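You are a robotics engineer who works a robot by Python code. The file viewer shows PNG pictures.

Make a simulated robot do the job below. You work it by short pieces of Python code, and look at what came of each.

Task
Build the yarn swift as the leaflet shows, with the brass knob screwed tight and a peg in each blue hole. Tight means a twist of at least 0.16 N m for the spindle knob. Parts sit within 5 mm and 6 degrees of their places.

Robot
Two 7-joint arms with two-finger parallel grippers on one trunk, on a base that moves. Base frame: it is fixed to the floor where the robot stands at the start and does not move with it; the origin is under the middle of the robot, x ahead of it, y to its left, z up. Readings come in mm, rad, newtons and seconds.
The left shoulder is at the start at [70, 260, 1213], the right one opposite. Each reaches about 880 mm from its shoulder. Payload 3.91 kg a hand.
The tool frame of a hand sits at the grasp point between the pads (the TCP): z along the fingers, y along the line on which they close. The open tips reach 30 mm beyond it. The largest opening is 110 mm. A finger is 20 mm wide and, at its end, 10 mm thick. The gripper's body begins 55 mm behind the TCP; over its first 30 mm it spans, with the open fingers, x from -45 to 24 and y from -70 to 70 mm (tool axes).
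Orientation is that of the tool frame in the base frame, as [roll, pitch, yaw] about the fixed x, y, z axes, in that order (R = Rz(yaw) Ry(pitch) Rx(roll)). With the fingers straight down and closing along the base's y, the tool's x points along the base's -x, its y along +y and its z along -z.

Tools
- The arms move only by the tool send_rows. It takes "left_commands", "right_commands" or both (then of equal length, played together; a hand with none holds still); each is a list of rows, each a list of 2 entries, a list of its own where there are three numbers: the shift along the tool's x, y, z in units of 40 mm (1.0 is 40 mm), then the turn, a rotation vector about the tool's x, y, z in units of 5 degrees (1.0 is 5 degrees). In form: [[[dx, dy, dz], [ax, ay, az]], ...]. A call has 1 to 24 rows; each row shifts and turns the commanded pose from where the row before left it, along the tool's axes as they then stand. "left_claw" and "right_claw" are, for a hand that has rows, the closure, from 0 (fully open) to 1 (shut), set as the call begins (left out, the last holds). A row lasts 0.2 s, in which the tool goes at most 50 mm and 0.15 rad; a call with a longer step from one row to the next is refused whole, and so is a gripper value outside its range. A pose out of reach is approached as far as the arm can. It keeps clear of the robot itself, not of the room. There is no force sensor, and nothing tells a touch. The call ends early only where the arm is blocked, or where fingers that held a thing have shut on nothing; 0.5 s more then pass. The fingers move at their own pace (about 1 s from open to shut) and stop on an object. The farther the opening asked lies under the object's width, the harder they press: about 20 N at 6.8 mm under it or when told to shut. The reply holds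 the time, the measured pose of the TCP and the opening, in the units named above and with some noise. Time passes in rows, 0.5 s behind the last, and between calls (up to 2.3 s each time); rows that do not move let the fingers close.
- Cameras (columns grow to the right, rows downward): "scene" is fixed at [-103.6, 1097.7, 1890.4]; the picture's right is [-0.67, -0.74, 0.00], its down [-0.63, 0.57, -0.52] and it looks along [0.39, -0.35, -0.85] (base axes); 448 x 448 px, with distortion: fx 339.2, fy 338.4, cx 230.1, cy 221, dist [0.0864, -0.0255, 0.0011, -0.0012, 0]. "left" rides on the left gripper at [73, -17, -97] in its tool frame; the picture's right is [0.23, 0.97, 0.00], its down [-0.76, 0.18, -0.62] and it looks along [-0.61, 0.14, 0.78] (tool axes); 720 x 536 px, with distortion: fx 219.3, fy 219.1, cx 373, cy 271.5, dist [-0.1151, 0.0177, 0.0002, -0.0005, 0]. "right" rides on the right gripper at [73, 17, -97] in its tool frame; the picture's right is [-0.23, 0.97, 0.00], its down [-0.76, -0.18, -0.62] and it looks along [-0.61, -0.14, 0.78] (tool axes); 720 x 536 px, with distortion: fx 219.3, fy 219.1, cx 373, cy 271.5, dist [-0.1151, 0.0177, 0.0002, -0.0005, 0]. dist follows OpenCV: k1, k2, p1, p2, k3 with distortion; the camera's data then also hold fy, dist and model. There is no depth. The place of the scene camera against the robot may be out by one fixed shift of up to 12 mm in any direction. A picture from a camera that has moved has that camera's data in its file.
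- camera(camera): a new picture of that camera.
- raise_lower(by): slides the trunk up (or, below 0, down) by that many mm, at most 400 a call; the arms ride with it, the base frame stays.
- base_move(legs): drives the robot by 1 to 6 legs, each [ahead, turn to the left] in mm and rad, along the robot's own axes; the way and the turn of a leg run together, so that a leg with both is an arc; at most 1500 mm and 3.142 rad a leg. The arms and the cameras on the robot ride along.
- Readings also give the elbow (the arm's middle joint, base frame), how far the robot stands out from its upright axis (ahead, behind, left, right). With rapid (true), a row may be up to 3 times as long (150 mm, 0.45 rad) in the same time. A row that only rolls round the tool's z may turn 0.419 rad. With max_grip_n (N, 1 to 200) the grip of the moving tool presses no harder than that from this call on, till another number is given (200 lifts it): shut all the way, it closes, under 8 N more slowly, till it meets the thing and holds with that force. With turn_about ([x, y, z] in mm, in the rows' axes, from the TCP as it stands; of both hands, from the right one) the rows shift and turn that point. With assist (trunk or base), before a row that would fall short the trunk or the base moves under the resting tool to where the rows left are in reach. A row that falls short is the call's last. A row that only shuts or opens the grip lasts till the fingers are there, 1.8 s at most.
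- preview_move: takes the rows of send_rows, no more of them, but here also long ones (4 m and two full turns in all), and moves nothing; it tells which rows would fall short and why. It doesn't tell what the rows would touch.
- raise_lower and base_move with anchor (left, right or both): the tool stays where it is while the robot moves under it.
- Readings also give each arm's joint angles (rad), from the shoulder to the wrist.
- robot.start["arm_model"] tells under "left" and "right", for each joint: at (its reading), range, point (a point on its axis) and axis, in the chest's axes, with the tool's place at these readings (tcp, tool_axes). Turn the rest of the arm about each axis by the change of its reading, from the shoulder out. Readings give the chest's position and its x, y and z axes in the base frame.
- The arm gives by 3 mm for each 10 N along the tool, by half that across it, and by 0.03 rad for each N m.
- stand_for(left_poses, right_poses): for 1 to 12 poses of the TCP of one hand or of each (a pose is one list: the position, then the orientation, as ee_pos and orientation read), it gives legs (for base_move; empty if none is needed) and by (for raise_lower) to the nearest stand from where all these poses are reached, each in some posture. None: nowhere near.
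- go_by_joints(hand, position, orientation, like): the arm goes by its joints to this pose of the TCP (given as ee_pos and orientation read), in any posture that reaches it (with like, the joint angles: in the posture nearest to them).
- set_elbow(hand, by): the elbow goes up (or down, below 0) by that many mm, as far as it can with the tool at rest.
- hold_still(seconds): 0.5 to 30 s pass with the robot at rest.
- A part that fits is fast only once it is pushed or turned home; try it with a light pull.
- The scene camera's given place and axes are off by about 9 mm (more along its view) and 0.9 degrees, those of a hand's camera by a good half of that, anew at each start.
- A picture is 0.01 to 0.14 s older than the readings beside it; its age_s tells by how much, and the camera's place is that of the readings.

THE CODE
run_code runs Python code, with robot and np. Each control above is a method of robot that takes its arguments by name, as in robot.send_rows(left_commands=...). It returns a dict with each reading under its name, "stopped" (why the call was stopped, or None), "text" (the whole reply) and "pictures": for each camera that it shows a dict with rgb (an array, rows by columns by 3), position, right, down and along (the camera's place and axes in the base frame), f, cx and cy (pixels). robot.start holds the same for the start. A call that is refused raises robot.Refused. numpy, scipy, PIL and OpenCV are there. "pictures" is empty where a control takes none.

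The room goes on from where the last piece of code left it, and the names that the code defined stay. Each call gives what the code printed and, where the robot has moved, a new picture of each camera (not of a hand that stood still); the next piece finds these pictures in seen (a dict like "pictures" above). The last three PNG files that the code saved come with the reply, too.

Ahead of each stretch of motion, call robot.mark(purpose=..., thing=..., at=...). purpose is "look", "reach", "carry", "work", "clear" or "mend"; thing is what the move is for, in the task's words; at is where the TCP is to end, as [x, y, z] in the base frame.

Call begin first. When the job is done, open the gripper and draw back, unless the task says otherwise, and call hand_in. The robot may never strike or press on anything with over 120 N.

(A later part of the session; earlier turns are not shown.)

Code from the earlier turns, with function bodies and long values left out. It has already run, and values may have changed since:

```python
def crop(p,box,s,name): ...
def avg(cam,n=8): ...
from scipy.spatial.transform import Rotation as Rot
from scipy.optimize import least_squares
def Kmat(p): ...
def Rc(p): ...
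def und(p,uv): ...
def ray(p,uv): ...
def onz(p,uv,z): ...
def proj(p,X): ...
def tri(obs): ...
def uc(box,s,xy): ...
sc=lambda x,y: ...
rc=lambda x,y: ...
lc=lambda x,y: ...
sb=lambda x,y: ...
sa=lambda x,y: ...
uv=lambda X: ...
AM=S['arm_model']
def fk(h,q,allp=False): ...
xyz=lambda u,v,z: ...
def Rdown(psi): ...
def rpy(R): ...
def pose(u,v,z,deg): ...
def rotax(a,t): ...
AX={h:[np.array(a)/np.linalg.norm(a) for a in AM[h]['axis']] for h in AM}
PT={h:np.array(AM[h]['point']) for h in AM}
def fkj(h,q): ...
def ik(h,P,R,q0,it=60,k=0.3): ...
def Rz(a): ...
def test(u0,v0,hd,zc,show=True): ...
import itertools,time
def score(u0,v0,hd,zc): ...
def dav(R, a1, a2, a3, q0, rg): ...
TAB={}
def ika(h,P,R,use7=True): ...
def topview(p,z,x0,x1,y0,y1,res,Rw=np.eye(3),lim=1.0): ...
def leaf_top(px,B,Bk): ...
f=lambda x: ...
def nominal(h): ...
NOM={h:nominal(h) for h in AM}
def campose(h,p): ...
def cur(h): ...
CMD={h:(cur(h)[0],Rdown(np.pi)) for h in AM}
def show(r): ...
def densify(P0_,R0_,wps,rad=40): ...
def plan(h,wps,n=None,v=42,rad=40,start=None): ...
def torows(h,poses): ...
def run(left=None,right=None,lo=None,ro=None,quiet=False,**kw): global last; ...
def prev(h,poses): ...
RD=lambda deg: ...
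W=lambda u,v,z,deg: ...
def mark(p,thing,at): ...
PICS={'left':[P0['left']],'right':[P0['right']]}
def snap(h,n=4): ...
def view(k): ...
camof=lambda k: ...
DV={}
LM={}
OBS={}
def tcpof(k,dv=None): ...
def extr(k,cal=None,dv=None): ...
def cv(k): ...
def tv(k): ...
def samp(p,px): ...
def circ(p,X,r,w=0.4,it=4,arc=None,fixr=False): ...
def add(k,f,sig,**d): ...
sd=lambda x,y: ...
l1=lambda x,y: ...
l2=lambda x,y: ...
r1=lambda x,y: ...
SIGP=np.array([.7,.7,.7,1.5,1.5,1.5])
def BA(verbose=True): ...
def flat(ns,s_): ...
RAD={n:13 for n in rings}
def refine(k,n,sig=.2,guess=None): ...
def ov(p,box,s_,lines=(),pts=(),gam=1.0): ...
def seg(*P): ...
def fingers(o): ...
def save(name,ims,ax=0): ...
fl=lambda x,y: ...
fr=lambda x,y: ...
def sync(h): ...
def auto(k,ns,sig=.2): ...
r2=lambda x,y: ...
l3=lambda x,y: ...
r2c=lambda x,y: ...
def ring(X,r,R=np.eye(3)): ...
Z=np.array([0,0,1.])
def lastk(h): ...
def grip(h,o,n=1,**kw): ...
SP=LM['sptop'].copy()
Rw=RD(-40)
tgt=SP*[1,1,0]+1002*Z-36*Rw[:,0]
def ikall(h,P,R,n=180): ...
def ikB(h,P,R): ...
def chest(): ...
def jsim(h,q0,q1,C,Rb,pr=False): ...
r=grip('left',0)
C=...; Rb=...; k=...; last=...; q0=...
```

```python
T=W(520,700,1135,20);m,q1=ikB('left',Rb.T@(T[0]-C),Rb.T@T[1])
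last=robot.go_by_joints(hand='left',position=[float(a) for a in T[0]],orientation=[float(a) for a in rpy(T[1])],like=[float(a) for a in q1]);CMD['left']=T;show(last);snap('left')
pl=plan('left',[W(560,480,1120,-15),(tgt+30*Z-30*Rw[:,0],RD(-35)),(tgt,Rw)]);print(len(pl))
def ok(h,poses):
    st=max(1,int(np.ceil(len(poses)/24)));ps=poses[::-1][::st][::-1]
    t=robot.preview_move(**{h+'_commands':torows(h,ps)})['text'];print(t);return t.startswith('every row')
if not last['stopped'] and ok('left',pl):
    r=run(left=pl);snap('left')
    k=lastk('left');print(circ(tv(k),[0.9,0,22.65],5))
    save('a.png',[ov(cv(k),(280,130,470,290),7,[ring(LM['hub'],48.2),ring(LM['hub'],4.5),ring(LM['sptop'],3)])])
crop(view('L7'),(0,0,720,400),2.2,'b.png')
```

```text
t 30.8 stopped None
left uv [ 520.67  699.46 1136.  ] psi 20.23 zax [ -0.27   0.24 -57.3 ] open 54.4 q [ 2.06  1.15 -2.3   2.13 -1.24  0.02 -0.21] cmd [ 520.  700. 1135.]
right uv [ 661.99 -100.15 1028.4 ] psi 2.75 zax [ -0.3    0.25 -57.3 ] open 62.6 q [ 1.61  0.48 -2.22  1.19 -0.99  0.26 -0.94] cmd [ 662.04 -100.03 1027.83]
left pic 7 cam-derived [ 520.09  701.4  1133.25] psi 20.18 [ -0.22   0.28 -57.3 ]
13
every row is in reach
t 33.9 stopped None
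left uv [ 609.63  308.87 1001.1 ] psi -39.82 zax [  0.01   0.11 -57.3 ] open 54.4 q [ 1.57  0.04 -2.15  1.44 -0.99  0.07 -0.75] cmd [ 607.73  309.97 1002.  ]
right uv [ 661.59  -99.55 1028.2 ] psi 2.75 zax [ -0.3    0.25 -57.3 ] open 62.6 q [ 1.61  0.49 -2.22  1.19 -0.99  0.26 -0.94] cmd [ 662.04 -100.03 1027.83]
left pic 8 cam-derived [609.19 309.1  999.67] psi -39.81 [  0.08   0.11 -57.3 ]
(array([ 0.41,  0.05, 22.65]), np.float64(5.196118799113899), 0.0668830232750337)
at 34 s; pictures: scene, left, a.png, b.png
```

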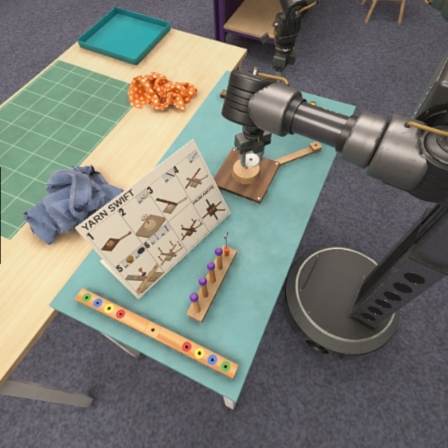

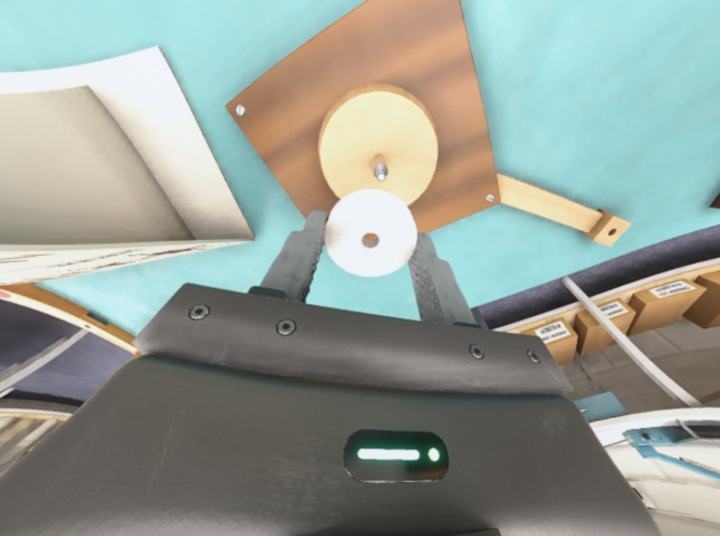

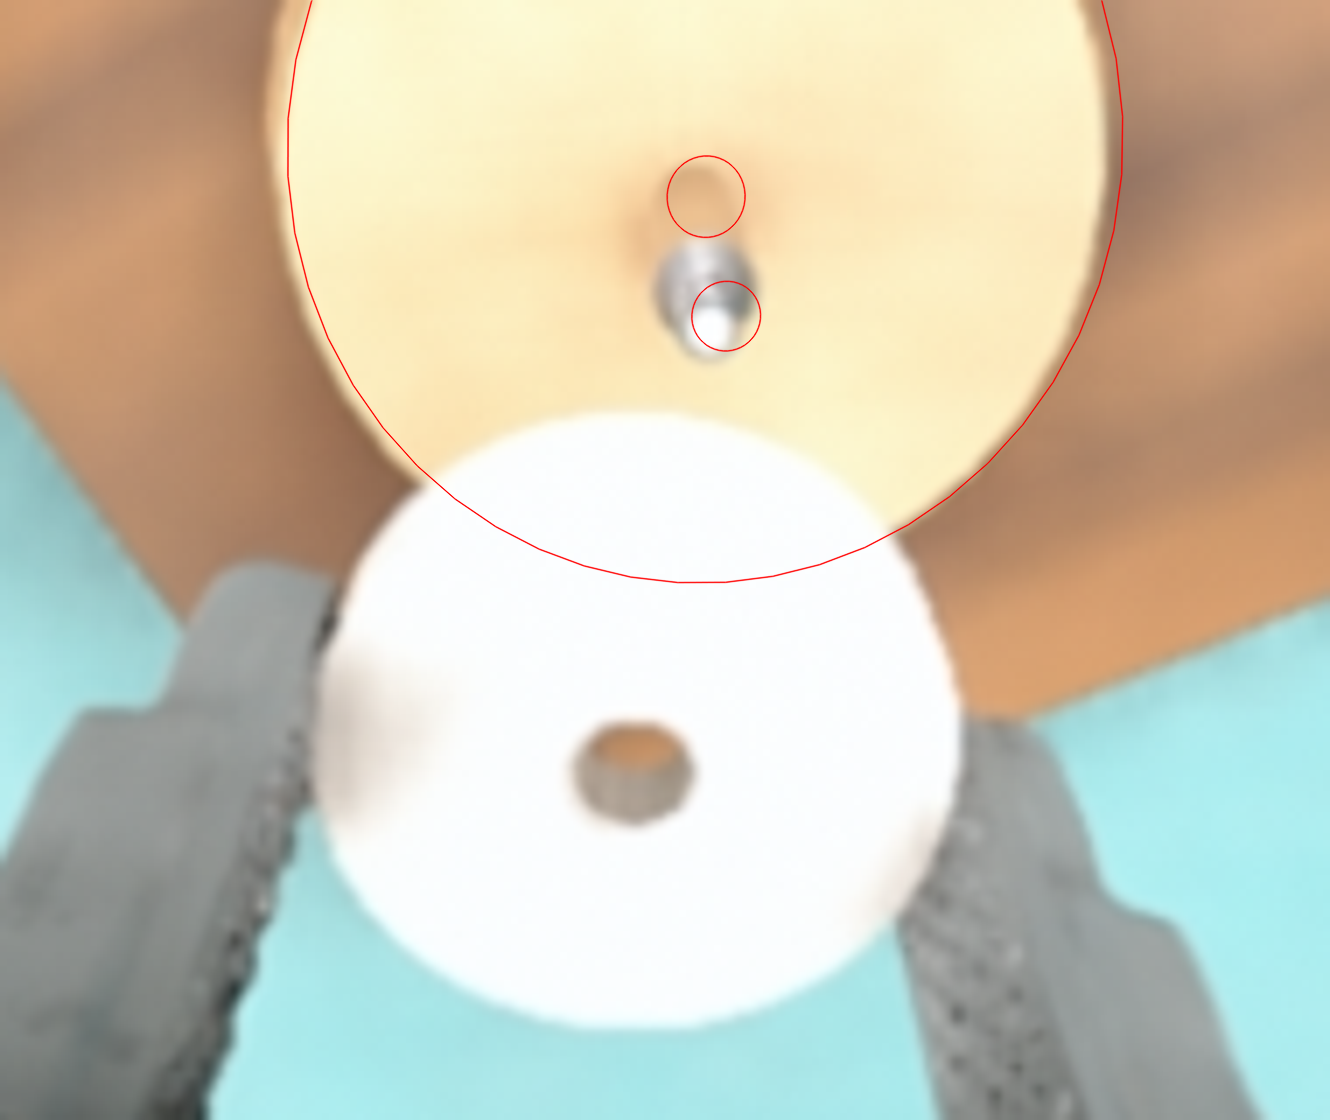

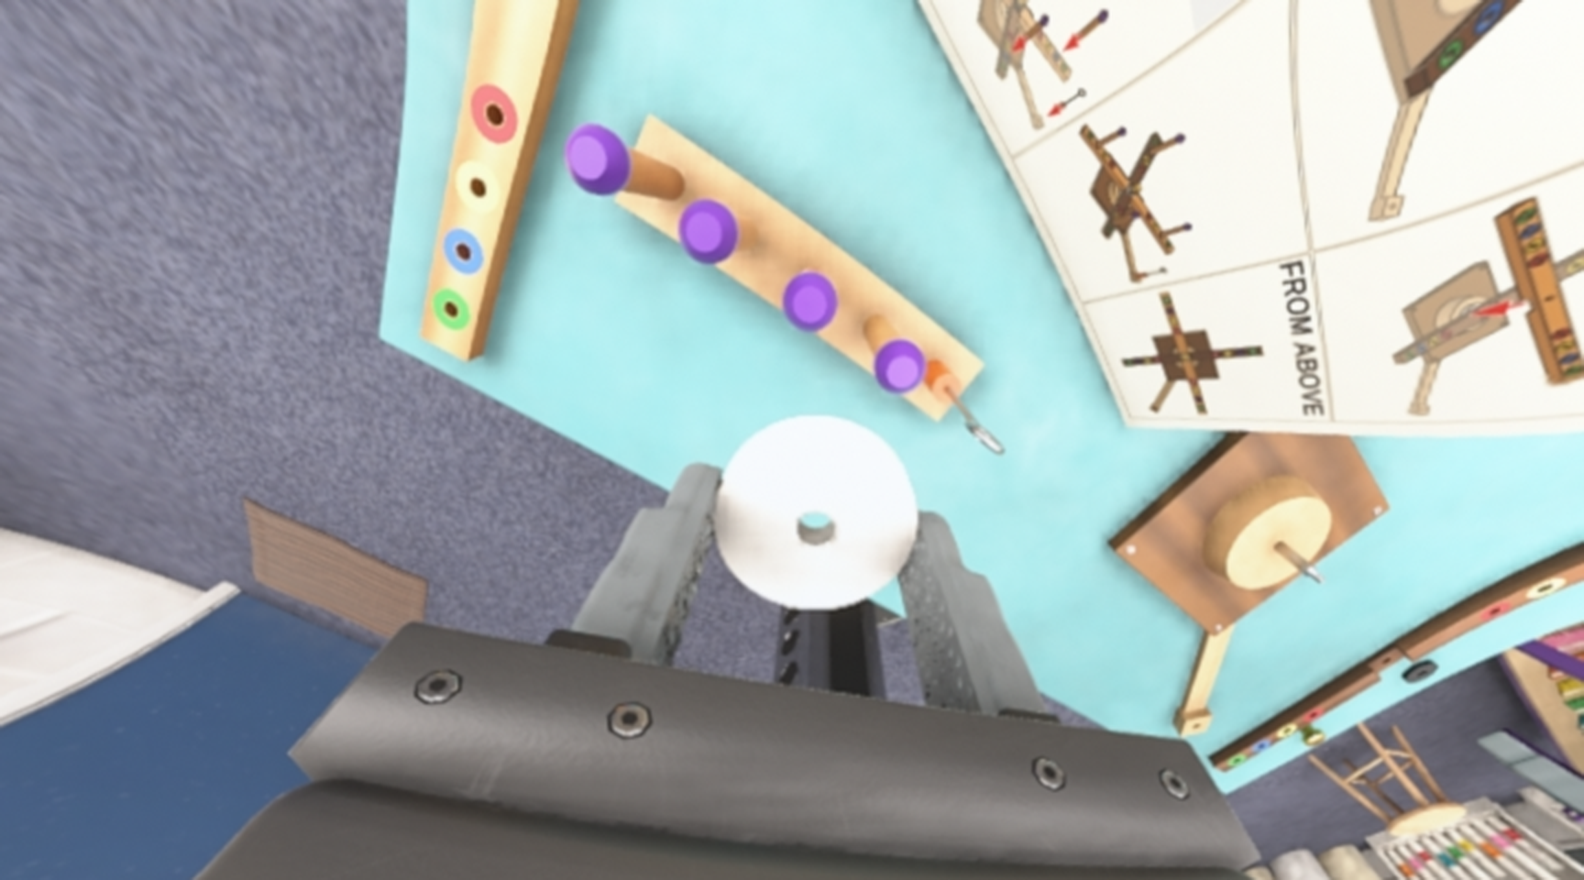

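```python
def blob(k,n,rad=7,sig=.3,sign=1,ch=2):
    p=cv(k);X=LM[n].copy();g=np.arange(-rad,rad+.01,.35);A,B=np.meshgrid(g,g);m=A**2+B**2<rad**2;D=np.c_[A[m],B[m],0*A[m]]
    for _ in range(4):
        v=sign*samp(p,proj(p,X+D))[:,ch];w=np.maximum(v-(np.median(v)*.6+v.max()*.4),0);w=np.minimum(w,w.max()*.4);X=X+(D*w[:,None]).sum(0)/w.sum()
    OBS[(k,n)]=(proj(p,X)[0],sig);return n,(X-LM[n])[:2]
RAD.update(sock=4.7)
print([blob('L8',n) for n in('s4','s1')],[blob('L7',n) for n in('s2','s1','s3')],[blob('R2',n) for n in('s2','s1','s3','s4')],[blob('R3',n) for n in('s2','s1','s3','s4')])
auto('L8',['hub','sock'],.25);auto('L7',['lr1','lb1','lg1','hub'],.25);auto('R3',['dy2','dr2','dr1','dy1','db1','dc','hub'],.25)
add('L8',lambda x,y:uc((280,130),7,(x,y)),.4,sptop=(710,329))
add('L7',l1,.5,rk2=(650,114),rk4=(985,365),rk3=(940,421),sptop=(1320,579))
t0=time.time();sdv=BA();print(time.time()-t0)
for n in ['ww2','hub','sptop','dc','lc','dr1','bw','rk1','rk1b','sock']:print(n,uv(LM[n]),sdv[n])
zw=tcpof('L4')[0][2]-LM['ww2'][2];H=circ(tv('L8'),[0.5,0,zw],5)[0];P,R=tcpof('L8')
print('hole in tool',H,'tcp',uv(P),'to go',uv(LM['sptop']-(P+R@H)))
```

```text
[('s4', array([-1.  ,  0.89])), ('s1', array([-0.93,  2.96]))] [('s2', array([-2.07,  1.16])), ('s1', array([-2.66,  1.87])), ('s3', array([-2.06, -0.16]))] [('s2', array([-0.7 ,  1.51])), ('s1', array([ 1.03, -0.28])), ('s3', array([-0.1 ,  0.07])), ('s4', array([-0.29, -0.6 ]))] [('s2', array([-1.32,  1.48])), ('s1', array([ 1.09, -1.21])), ('s3', array([-0.5 , -0.66])), ('s4', array([-0.28, -1.25]))]
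['L8:hub r47.6 e0.18', 'L8:sock r0.8 e0.17']
['L7:lr1 r13.2 e0.08', 'L7:lb1 r13.1 e0.07', 'L7:lg1 r12.9 e0.11', 'L7:hub r48.2 e0.21']
['R3:dy2 r13.6 e0.07', 'R3:dr2 r13.5 e0.09', 'R3:dr1 r13.8 e0.14', 'R3:dy1 r13.9 e0.15', 'R3:db1 r13.9 e0.32', 'R3:dc r4.9 e0.09', 'R3:hub r48.0 e0.13']
L0 rms 0.23 [-1.12 -0.41 -0.31 -1.32  1.37  0.79] {}
L1 rms 0.33 [-0.07 -0.19  0.28 -2.33 -1.09 -0.23] {}
L2 rms 0.28 [-0.1  -0.1   0.29  0.02 -0.1  -1.97] {'rk1': [0.3, 1.3]}
L3 rms 0.09 [ 0.43 -0.04 -0.17 -0.28  0.01  0.13] {}
L4 rms 0.01 [-0.24  0.15 -0.14  0.01  0.02  0.  ] {}
L7 rms 0.33 [ 0.58 -0.11  0.37 -0.25 -0.83  0.66] {}
L8 rms 0.18 [ 0.56 -1.18  0.41 -0.47 -0.35 -0.36] {}
R0 rms 0.2 [-0.62 -0.23 -0.39 -0.63  1.06 -0.18] {}
R1 rms 0.25 [-0.01  0.93  0.    0.14 -0.36  0.42] {}
R2 rms 0.15 [ 0.28  0.26 -0.39 -0.42 -0.15 -0.51] {}
R3 rms 0.14 [ 0.07  0.9   0.12 -0.08  0.37  0.53] {}
S rms 0.2  {}
scene [ 11.5    4.86 -17.27  -6.05  -3.68   8.2 ] +- [2.5  1.93 2.84 2.33 2.1  1.49]
left [-5.22  2.    3.63 -5.07  8.55  1.8 ] +- [0.33 0.25 0.36 1.69 1.17 1.25]
right [ 0.87  1.08 -2.17  0.59  0.49 -4.37] +- [0.39 0.28 0.43 1.48 1.06 1.05]
1.3404574394226074
ww2 [418.75 752.86 866.92] [0.5  0.65 0.91]
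hub [635.   287.22 902.03] [0.37 0.42 0.54]
sptop [634.93 287.27 954.16] [0.39 0.43 0.6 ]
dc [658.5 -97.8 866.2] [0.61 0.5  1.36]
lc [645.74 929.39 875.79] [1.31 1.05 2.06]
dr1 [ 548.76 -102.12  877.57] [0.53 0.49 0.61]
bw [ 683.28 -188.62  864.13] [0.6  0.77 1.47]
rk1 [530.79 851.73 877.52] [0.54 0.51 0.66]
rk1b [530.81 851.81 856.98] [0.56 0.52 0.86]
sock [439.44  52.49 882.5 ] [0.61 0.79 0.89]
hole in tool [ 0.65  0.02 22.37] tcp [ 609.25  307.8  1000.09] to go [ 25.16 -20.12 -23.56]
at 34 s; pictures: none, as the robot has not moved
```

```python
OBS.pop(('L8','sock'))
def rel(h,d,R=None): return (CMD[h][0]+np.array(d,float),CMD[h][1] if R is None else R)
def pnp(k):
    ns=[n for kk,n in OBS if kk==k and n in LM];X=np.array([LM[n] for n in ns]);px=np.array([OBS[(k,n)][0] for n in ns]);sg=np.array([OBS[(k,n)][1] for n in ns])[:,None]
    def f(d):
        DV[k]=d;return np.r_[((proj(cv(k),X)-px)/sg).ravel(),d/SIGP]
    r=least_squares(f,np.zeros(6),loss='soft_l1',f_scale=2,diff_step=None);DV[k]=r.x;print('pnp',k,r.x,'res',np.abs(r.fun[:-6]).max().round(2),'tcp',uv(tcpof(k)[0]))
d=(LM['sptop']-(P+R@H))*[1,1,0]
r=run(left=plan('left',[rel('left',d-5*Z),rel('left',d-26*Z)],v=12,rad=4));snap('left');k=lastk('left')
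print([blob(k,n) for n in('s4','s1')]);auto(k,['hub']);pnp(k)
H=circ(tv(k),[0.5,0,zw],5)[0];P,R=tcpof(k);print(H,circ(tv(k),[0.5,0,zw],28,w=.1),uv(LM['sptop']-(P+R@np.array([.65,0,zw]))))
save('a.png',[ov(cv(k),(300,140,440,290),8,[ring(LM['hub'],48.2),ring(LM['sptop'],2.5)])])
```

```text
t 35.5 stopped None
left uv [633.96 290.51 975.3 ] psi -39.82 zax [  0.01   0.11 -57.3 ] open 54.4 q [ 1.5  -0.04 -2.19  1.22 -0.97  0.14 -0.84] cmd [632.89 289.85 976.  ]
right uv [ 661.88  -99.89 1027.8 ] psi 2.75 zax [ -0.3    0.25 -57.3 ] open 62.6 q [ 1.61  0.48 -2.22  1.19 -0.99  0.26 -0.94] cmd [ 662.04 -100.03 1027.83]
left pic 9 cam-derived [633.5  292.2  973.51] psi -39.78 [ -0.05   0.08 -57.3 ]
[('s4', array([-0.91,  1.77])), ('s1', array([0.47, 2.54]))]
['L9:hub r47.7 e0.39']
pnp L9 [ 0.79 -1.8   0.49 -1.23  0.25 -1.16] res 1.99 tcp [633.54 290.24 974.  ]
[ 0.78  0.08 22.37] (array([ 0.23,  0.2 , 22.37]), np.float64(28.54958411530423), 0.20583165880593768) [ 0.92 -2.56  2.53]
at 36 s; pictures: scene, left, a.png
```

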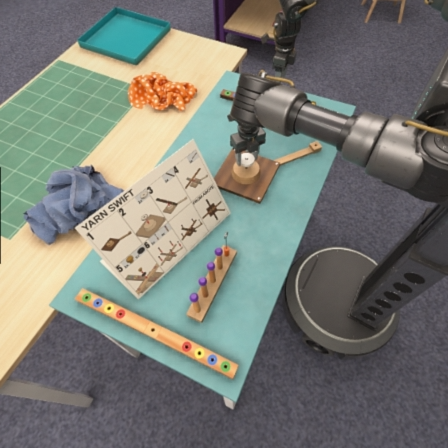

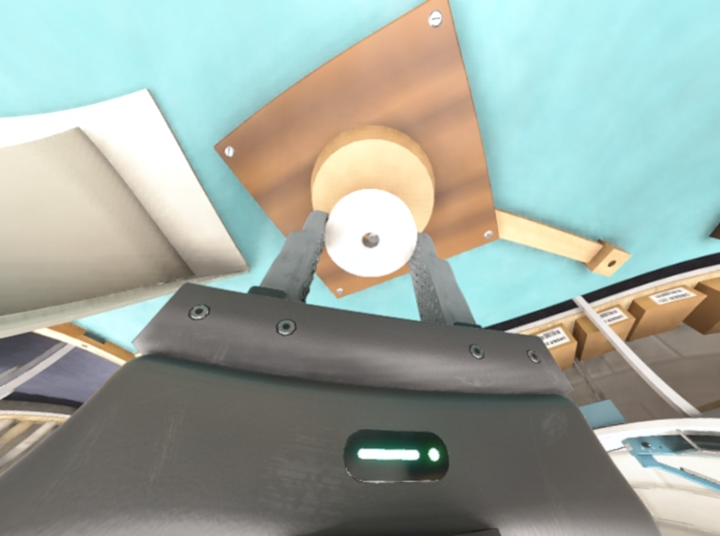

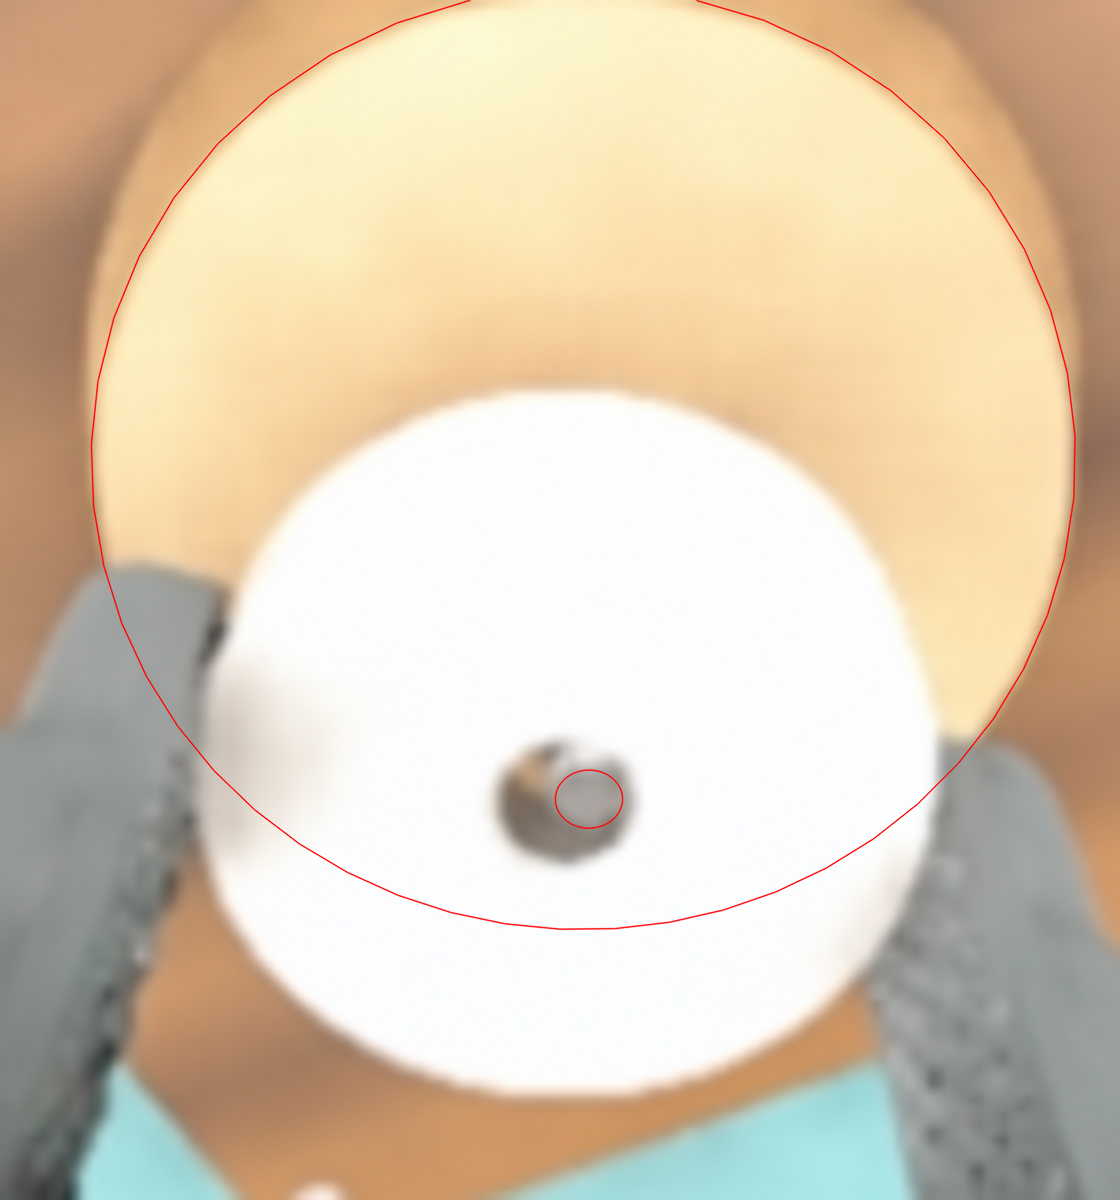

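```python
def wcheck():
    snap('left');k=lastk('left');[blob(k,n) for n in('s4','s1','s3')];auto(k,['hub'],.4);pnp(k)
    P,R=tcpof(k);e=LM['sptop']-(P+R@np.array([.65,0,zw]));print(circ(tv(k),[0.5,0,zw],28,w=.1),'err',uv(e));return e*[1,1,0]
r=run(left=plan('left',[rel('left',xyz(.9,-2.4,-1))],n=1),quiet=True);e=wcheck()
if np.linalg.norm(e)<1.3:
    r=run(left=plan('left',[rel('left',e*.8-3*Z),rel('left',e*.8-20*Z)],v=7,rad=1));e=wcheck()
k=lastk('left');save('a.png',[ov(cv(k),(300,140,440,290),8,[ring(LM['hub'],48.2),ring(LM['sptop'],2.5)])])
```

```text
left pic 10 cam-derived [633.97 289.73 973.65] psi -39.77 [  0.02   0.13 -57.3 ]
['L10:hub r48.0 e0.35']
pnp L10 [ 1.57 -1.34  1.16 -2.2  -0.32  0.97] res 1.7 tcp [634.91 287.89 974.81]
(array([ 0.22,  0.21, 22.37]), np.float64(28.532753720182786), 0.20431438420889236) err [-0.48 -0.2   1.72]
t 37.2 stopped None
left uv [634.51 287.91 955.4 ] psi -39.82 zax [ -0.07   0.18 -57.3 ] open 54.4 q [ 1.46 -0.07 -2.21  1.16 -0.95  0.14 -0.87] cmd [633.41 287.29 955.  ]
right uv [ 661.88  -99.89 1027.8 ] psi 2.75 zax [ -0.3    0.25 -57.3 ] open 62.6 q [ 1.61  0.48 -2.22  1.19 -0.99  0.26 -0.94] cmd [ 662.04 -100.03 1027.83]
left pic 11 cam-derived [633.41 288.93 953.82] psi -39.79 [ -0.07   0.25 -57.3 ]
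['L11:hub r47.9 e0.74']
pnp L11 [ 1.51 -1.15  1.2  -2.07 -0.78  1.05] res 1.91 tcp [634.37 287.29 955.03]
(array([ 0.27,  0.09, 22.37]), np.float64(28.66852731917839), 0.299949195082732) err [ 0.08  0.35 21.5 ]
at 37 s; pictures: scene, left, a.png
```

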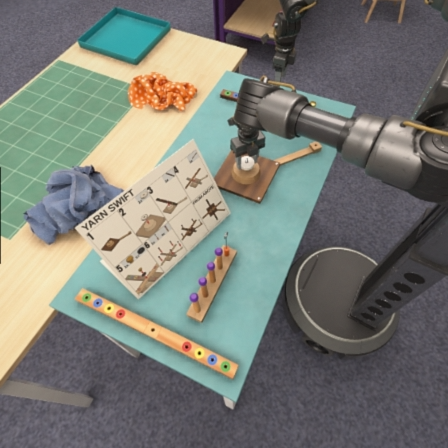

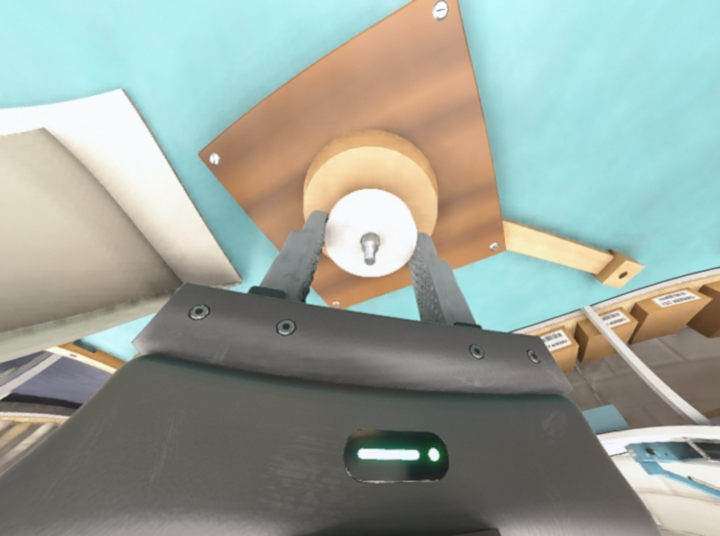

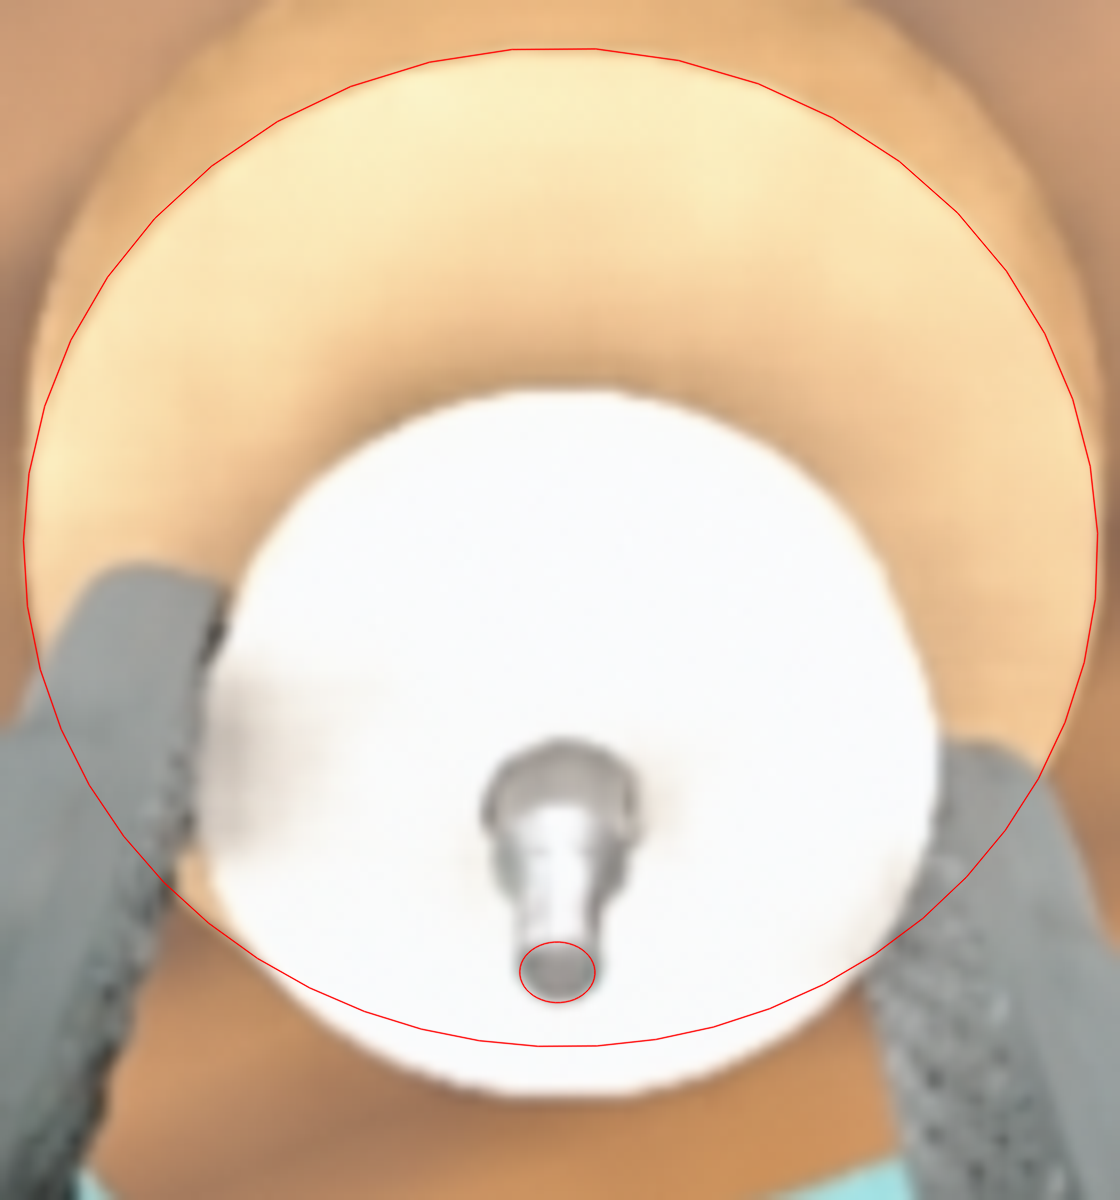

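```python
r=run(left=plan('left',[rel('left',e*.5-23.5*Z)],v=8));e=wcheck()
k=lastk('left');save('a.png',[ov(cv(k),(300,140,440,290),8,[ring(LM['hub'],48.2),ring(LM['sptop'],2.5),ring(LM['hub']+10*Z,28)])])
for h in AM:
    print(h);D=np.array([np.r_[campose(h,p)[0]-p['ee'][0],Rot.from_matrix(campose(h,p)[1]@p['ee'][1].T).as_rotvec()*1000] for p in PICS[h]]);print(D,D.mean(0))
```

```text
t 38.4 stopped None
left uv [634.36 288.84 934.4 ] psi -39.82 zax [  0.13   0.16 -57.3 ] open 54.4 q [ 1.42 -0.09 -2.23  1.1  -0.92  0.13 -0.89] cmd [633.45 287.46 931.5 ]
right uv [ 661.05  -99.55 1028.5 ] psi 2.75 zax [ -0.3    0.25 -57.3 ] open 62.6 q [ 1.61  0.48 -2.22  1.19 -0.99  0.26 -0.94] cmd [ 662.04 -100.03 1027.83]
left pic 12 cam-derived [634.81 289.22 932.31] psi -39.73 [  0.12   0.09 -57.3 ]
['L12:hub r47.2 e0.12']
pnp L12 [-1.81 -2.74  0.27  1.11  0.9  -7.49] res 9.77 tcp [632.1  287.37 932.59]
(array([ 0.87, -0.11, 22.37]), np.float64(28.935194752787172), 0.4543726240337058) err [ 2.3   0.26 43.94]
left
[[ 0.52  1.28 -1.89  1.09  0.01  0.67]
 [-1.5   1.48 -0.87  0.75  1.4  -1.2 ]
 [ 0.78  2.23 -1.25 -0.75  0.35  2.03]
 [-1.82  0.82 -1.02  3.19  0.21 -2.08]
 [-0.83  1.25 -1.77  0.49 -0.23 -2.27]
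 [-1.96  1.36 -2.22  1.54  0.43 -2.29]
 [-0.7   1.43 -1.88  1.09  0.11 -1.86]
 [-1.28  1.58 -2.75  0.9  -0.53 -0.84]
 [-0.49  0.04 -1.43  0.47 -0.99  0.14]
 [-1.08  1.38 -1.79 -0.8   0.88  0.65]
 [-1.3   0.37 -1.55  0.38  0.04 -1.07]
 [-1.41  0.53 -1.58  1.11  0.33  0.61]
 [ 0.28  0.52 -2.09 -1.22 -0.25  1.64]] [-0.83  1.1  -1.7   0.63  0.13 -0.45]
right
[[ 1.18 -0.33 -0.11 -1.14  0.26  0.92]
 [-0.42 -1.26  0.11 -1.72  1.21 -0.27]
 [-0.3   1.09  0.63 -0.03 -0.16  0.86]
 [ 0.2  -0.17 -0.17 -0.16 -0.25  0.15]] [ 0.16 -0.17  0.12 -0.76  0.26  0.42]
at 38 s; pictures: scene, left, a.png
```

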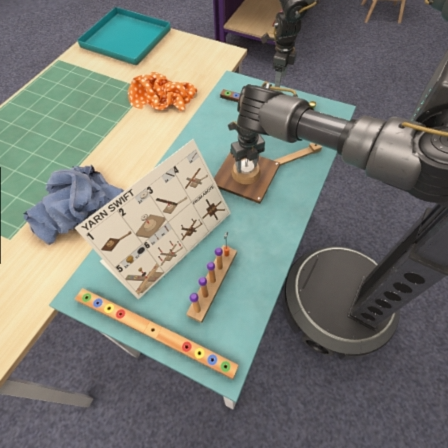

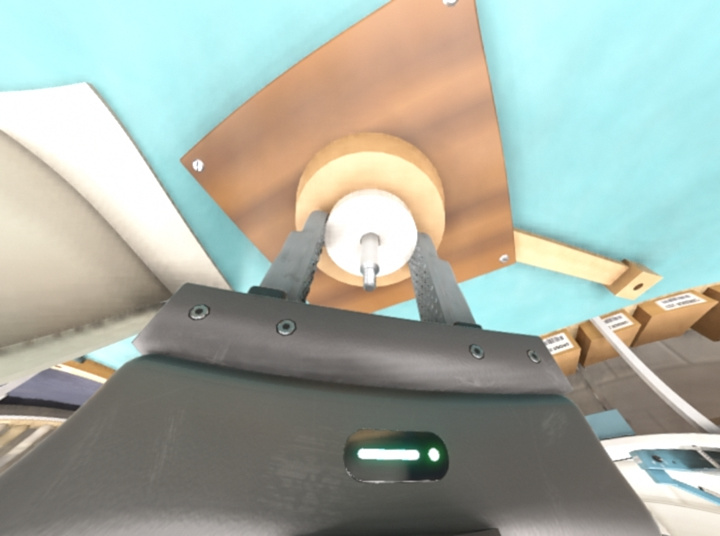

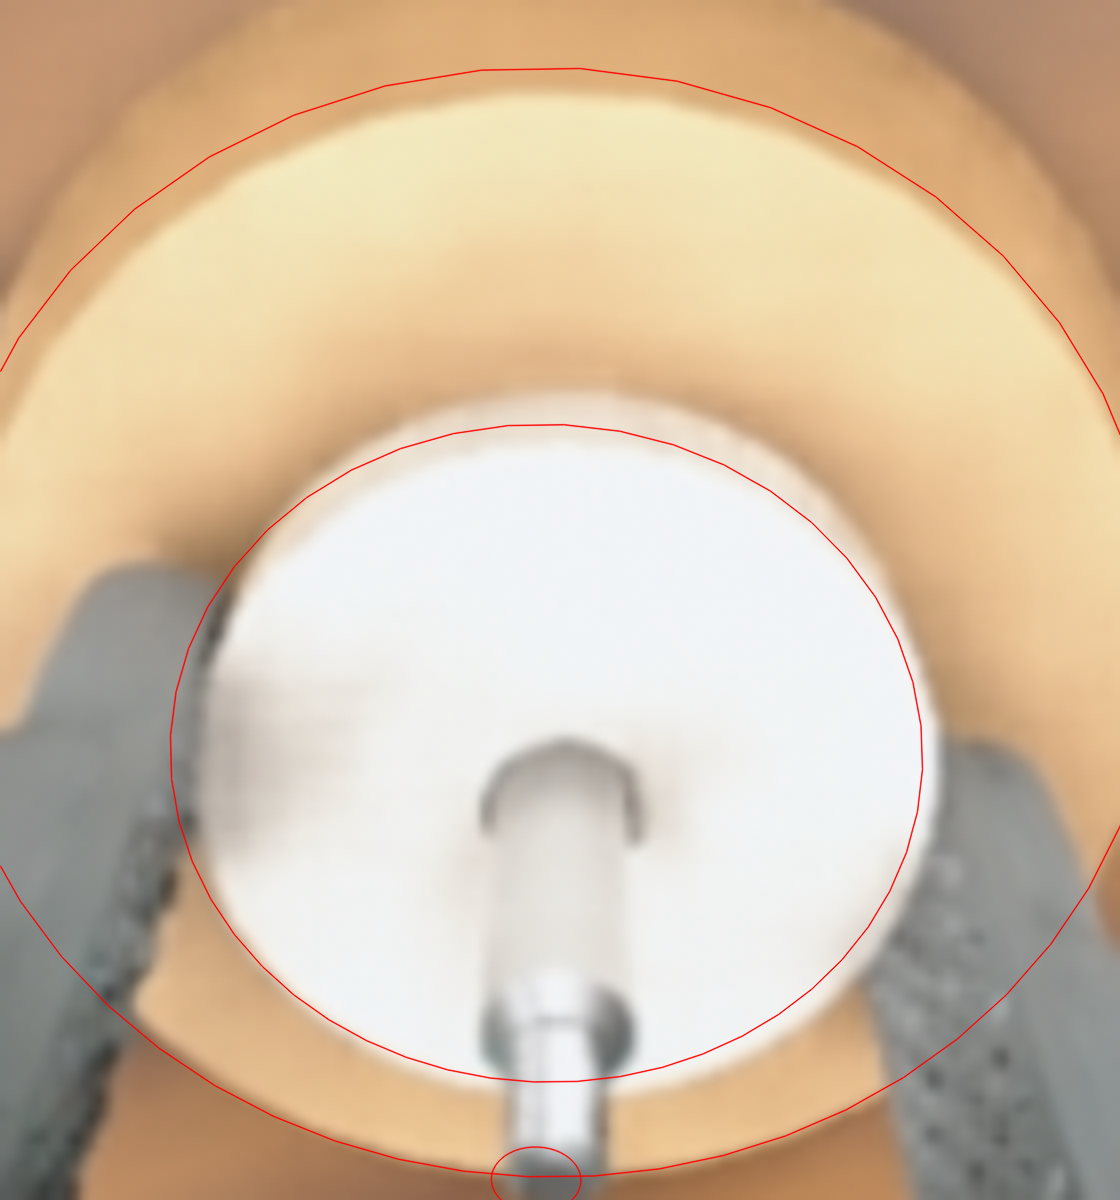

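```python
OBS.pop(('L12','s3'));DV.pop('L12')
WB={'left':np.array([.83,-1.1,1.7]),'right':np.zeros(3)}
def campose(h,p):
    t,R=NOM[h];Rt=Rc(p)@R.T;return p['position']-Rt@t+WB[h],Rt
for k in('L11','L12'):OBS.pop((k,'hub'))
sdv=BA()
for n in ['ww2','hub','sptop','dc','lc','dr1','dr2','lr1','lr2','bw','rk1','rk1b','sock']:print(n,uv(LM[n]),sdv[n])
mark('clear','white washer',xyz(630,290,1040))
r=grip('left',70,quiet=True)
pl=plan('left',[rel('left',115*Z),W(560,470,1105,-25),W(560,720,1105,-10),W(611,929,1092,0)])
if ok('left',pl):
    r=run(left=pl);snap('left')
    mark('reach','dark arm',xyz(658.5,-97.8,890))
    last=robot.raise_lower(by=-100)
    for h in AM: snap(h);sync(h)
    show(last);print(last['chest position'])
```

```text
L0 rms 0.19 [-0.89 -0.34 -0.41 -1.38  1.05  0.86] {}
L1 rms 0.32 [-0.48  0.06 -0.02 -1.57 -0.5  -0.72] {}
L10 rms 0.23 [ 0.81 -0.36  0.15 -0.8   0.15  0.47] {}
L11 rms 0.11 [ 0.68 -0.23  0.29 -0.42 -0.45  0.89] {}
L12 rms 0.09 [-0.9  -0.73  1.06 -0.6   0.38  0.03] {}
L2 rms 0.31 [-0.21 -0.02  0.15 -0.12  0.38 -2.41] {'rk1': [0.3, 1.5]}
L3 rms 0.1 [ 0.26  0.1  -0.3  -0.37  0.12  0.44] {}
L4 rms 0.02 [-0.32  0.38 -0.28  0.04  0.03  0.  ] {}
L7 rms 0.34 [ 0.43 -0.12 -0.28  0.34 -0.07 -0.3 ] {}
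L8 rms 0.09 [ 0.08 -0.23 -0.01 -0.26 -0.24  0.84] {}
L9 rms 0.12 [ 0.26 -0.79 -0.05 -0.58  0.15 -1.08] {}
R0 rms 0.17 [-0.46  0.04 -0.29 -0.02  0.78 -0.35] {}
R1 rms 0.23 [ 0.26  1.03  0.01  0.57 -0.85  0.39] {}
R2 rms 0.16 [ 0.26  0.38 -0.14  0.13 -0.3  -0.4 ] {}
R3 rms 0.14 [0.05 1.02 0.36 0.48 0.2  0.56] {}
S rms 0.21  {}
scene [ 12.64   2.18 -14.16  -8.33  -4.77   8.59] +- [2.52 1.94 2.84 2.33 2.11 1.48]
left [-5.38  1.96  3.54 -3.43  9.37  1.39] +- [0.32 0.25 0.35 1.6  1.13 1.22]
right [ 0.95  1.16 -2.37  0.36  0.11 -4.29] +- [0.38 0.28 0.41 1.44 1.05 1.04]
ww2 [419.13 751.87 868.52] [0.49 0.64 0.89]
hub [635.28 287.   903.12] [0.31 0.3  0.48]
sptop [635.2  287.03 955.12] [0.33 0.33 0.55]
dc [658.7  -97.61 866.9 ] [0.58 0.47 1.34]
lc [646.51 928.85 876.44] [1.3  1.03 2.05]
dr1 [ 549.04 -101.91  878.24] [0.5  0.46 0.57]
dr2 [768.29 -93.16 878.17] [0.45 0.48 0.59]
lr1 [536.06 928.89 878.29] [0.55 0.6  0.58]
lr2 [755.92 928.59 878.23] [0.96 0.78 0.59]
bw [ 683.44 -188.35  864.75] [0.56 0.74 1.45]
rk1 [531.18 850.76 878.84] [0.52 0.5  0.63]
rk1b [531.2  850.85 858.26] [0.54 0.5  0.83]
sock [439.49  53.45 882.67] [0.84 0.82 1.47]
every row is in reach
t 43.7 stopped None
left uv [ 611.53  929.59 1093.4 ] psi -0.34 zax [ -0.11  -0.03 -57.3 ] open 69.5 q [ 1.79  1.12 -2.29  1.05 -1.17  0.34 -1.52] cmd [ 611.  929. 1092.]
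right uv [ 663.05  -99.94 1028.4 ] psi 2.75 zax [ -0.3    0.25 -57.3 ] open 62.6 q [ 1.61  0.48 -2.22  1.19 -0.99  0.26 -0.94] cmd [ 662.04 -100.03 1027.83]
left pic 13 cam-derived [ 612.14  929.21 1092.79] psi -0.2 [ -0.13  -0.07 -57.3 ]
left pic 14 cam-derived [612.12 929.59 995.57] psi -0.27 [ -0.2   -0.06 -57.3 ]
right pic 4 cam-derived [663.13 -99.58 928.2 ] psi 2.77 [ -0.18   0.28 -57.3 ]
t 45.4 stopped None
left uv [610.88 930.62 995.7 ] psi -0.23 zax [ -0.06   0.09 -57.3 ] open 69.5 q [ 1.78  1.12 -2.25  1.04 -1.18  0.32 -1.53] cmd [612.12 929.59 995.57]
right uv [662.25 -98.21 927.6 ] psi 2.75 zax [ -0.3    0.25 -57.3 ] open 62.6 q [ 1.62  0.48 -2.24  1.19 -0.98  0.27 -0.93] cmd [663.13 -99.58 928.2 ]
[-34.3, 302.8, 1312.2]
at 45 s; pictures: scene, right, left
```

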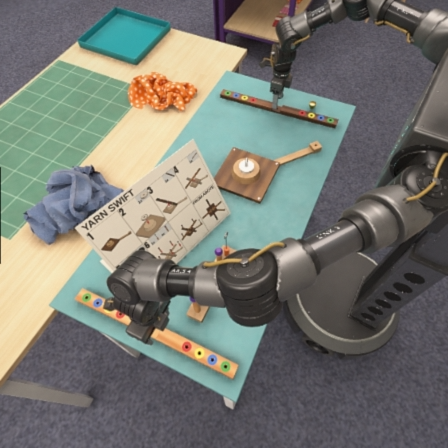

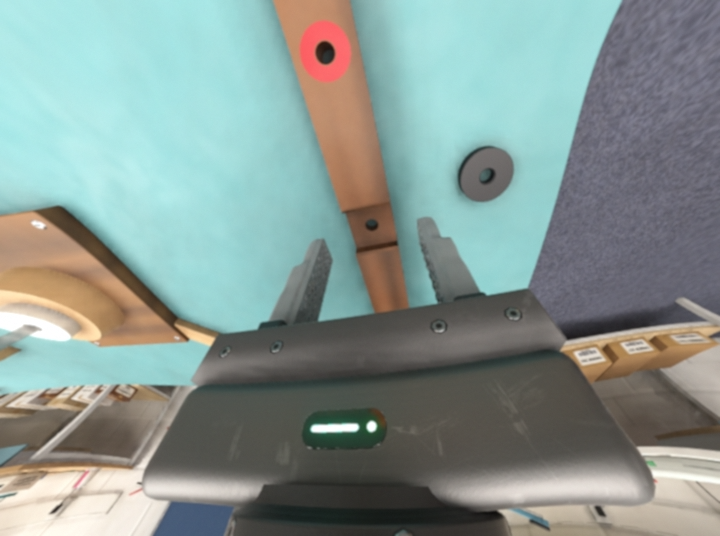

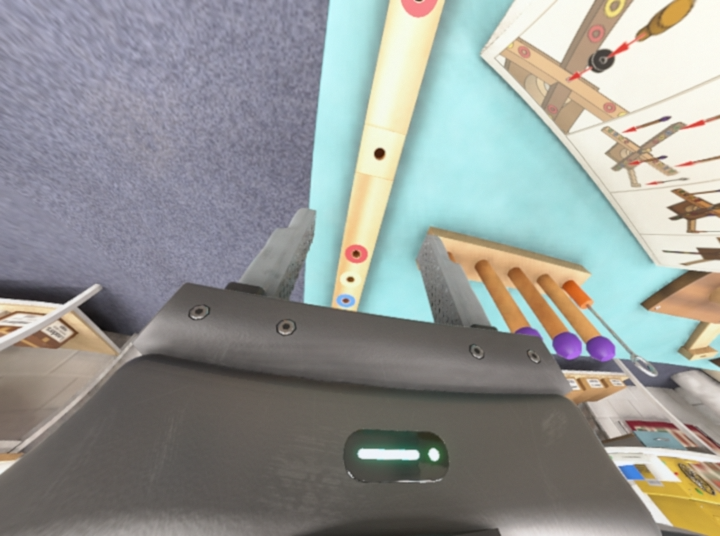

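```python
RAD.update(bw=6.5,dc=5,lc=5)
auto('R4',['dr2','dc','bw']);auto('R3',['bw']);auto('R2',['bw']);print([blob('R4',n) for n in('s3','s1')])
auto('L14',['lc','lr1','lb1']);auto('L13',['lc','lr1','lb1','lg1','lr2'])
sdv=BA()
for n in ['hub','sptop','dc','lc','dr1','dr2','lr1','lr2','bw','rk1','rk1b']:print(n,uv(LM[n]),sdv[n])
def axisof(a,b):
    d=(LM[b]-LM[a])*[1,1,0];return d/np.linalg.norm(d)
da=axisof('dr1','dr2');db=np.cross(Z,da);print('dark dir',np.degrees(np.arctan2(*uv(da)[1::-1])),uv(tcpof('R4')[0]))
def rect(c,a,b,l,w,z): return seg(*[c*[1,1,0]+a*l*i+b*w*j+z*Z for i,j in[(1,1),(1,-1),(-1,-1),(-1,1),(1,1)]])
zt=LM['dr1'][2]
save('a.png',[ov(cv('R4'),(320,135,525,285),7,[rect(LM['dc'],da,db,19,18,zt),ring(LM['dc'],5),ring(LM['bw'],20),ring(LM['bw'],6.5),ring(LM['bw']*[1,1,0]+858.3*Z,20)],gam=.8)])
crop(view('L14'),(460,0,720,400),3.5,'b.png')
```

```text
['R4:dr2 r13.4 e0.03', 'R4:dc r5.0 e0.04', 'R4:bw r5.8 e0.10']
['R3:bw r6.1 e0.08']
['R2:bw r6.1 e0.06']
[('s3', array([ 1.63, -1.66])), ('s1', array([ 3.03, -1.89]))]
['L14:lc r4.7 e0.08', 'L14:lr1 r13.1 e0.11', 'L14:lb1 r13.0 e0.17']
['L13:lc r4.5 e0.05', 'L13:lr1 r12.9 e0.11', 'L13:lb1 r12.7 e0.13', 'L13:lg1 r12.5 e0.15', 'L13:lr2 r13.1 e0.05']
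L0 rms 0.19 [-0.9  -0.31 -0.41 -1.28  1.09  0.8 ] {}
L1 rms 0.32 [-0.49  0.08 -0.   -1.56 -0.54 -0.89] {}
L10 rms 0.23 [ 0.89 -0.34  0.11 -0.8   0.13  0.53] {}
L11 rms 0.12 [ 0.77 -0.21  0.22 -0.43 -0.47  0.95] {}
L12 rms 0.09 [-0.83 -0.7   0.97 -0.58  0.36  0.05] {}
L13 rms 0.05 [-0.12  0.05  1.09 -0.14  0.58  0.14] {}
L14 rms 0.07 [-0.   -0.27 -0.55  0.04 -0.45  0.51] {}
L2 rms 0.32 [-0.15  0.12 -0.02 -0.19  0.65 -2.84] {'rk1': [0.4, 1.5]}
L3 rms 0.1 [ 0.23  0.12 -0.35 -0.38  0.14  0.48] {}
L4 rms 0.02 [-0.35  0.39 -0.29  0.04  0.03  0.  ] {}
L7 rms 0.33 [ 0.46 -0.1  -0.35  0.32 -0.17 -0.63] {}
L8 rms 0.1 [ 0.13 -0.22 -0.04 -0.28 -0.24  0.87] {}
L9 rms 0.12 [ 0.33 -0.77 -0.1  -0.59  0.13 -1.07] {}
R0 rms 0.18 [-0.44 -0.01 -0.29 -0.01  0.81 -0.42] {}
R1 rms 0.23 [ 0.26  1.09 -0.07  0.6  -0.8   0.26] {}
R2 rms 0.16 [ 0.4   0.3  -0.28  0.09 -0.49 -0.46] {}
R3 rms 0.12 [ 0.17  0.94  0.22  0.43 -0.02  0.46] {}
R4 rms 0.07 [-0.43  0.05  0.55  0.14  0.53  0.38] {}
S rms 0.2  {}
scene [ 12.55   2.91 -14.98  -7.78  -4.39   8.34] +- [2.49 1.76 2.38 2.1  2.04 1.34]
left [-5.36  1.97  3.55 -3.45  9.39  0.9 ] +- [0.3  0.24 0.34 1.44 1.05 1.11]
right [ 0.93  1.17 -2.4   0.37  0.05 -4.53] +- [0.36 0.26 0.4  1.38 0.97 0.96]
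hub [635.32 287.01 902.94] [0.3  0.29 0.46]
sptop [635.24 287.05 954.96] [0.33 0.32 0.54]
dc [658.85 -97.75 867.18] [0.54 0.39 1.09]
lc [646.   928.88 876.83] [0.46 0.46 1.01]
dr1 [ 549.1  -102.03  878.04] [0.47 0.41 0.51]
dr2 [768.38 -93.26 877.96] [0.4  0.41 0.53]
lr1 [536.1  929.01 878.04] [0.42 0.42 0.51]
lr2 [755.59 928.66 878.05] [0.61 0.53 0.53]
bw [ 683.47 -188.3   864.11] [0.44 0.62 1.17]
rk1 [531.16 850.82 878.69] [0.46 0.44 0.61]
rk1b [531.18 850.92 858.11] [0.48 0.44 0.81]
dark dir 2.290166368302864 [662.75 -99.37 928.75]
at 45 s; pictures: a.png, b.png
```

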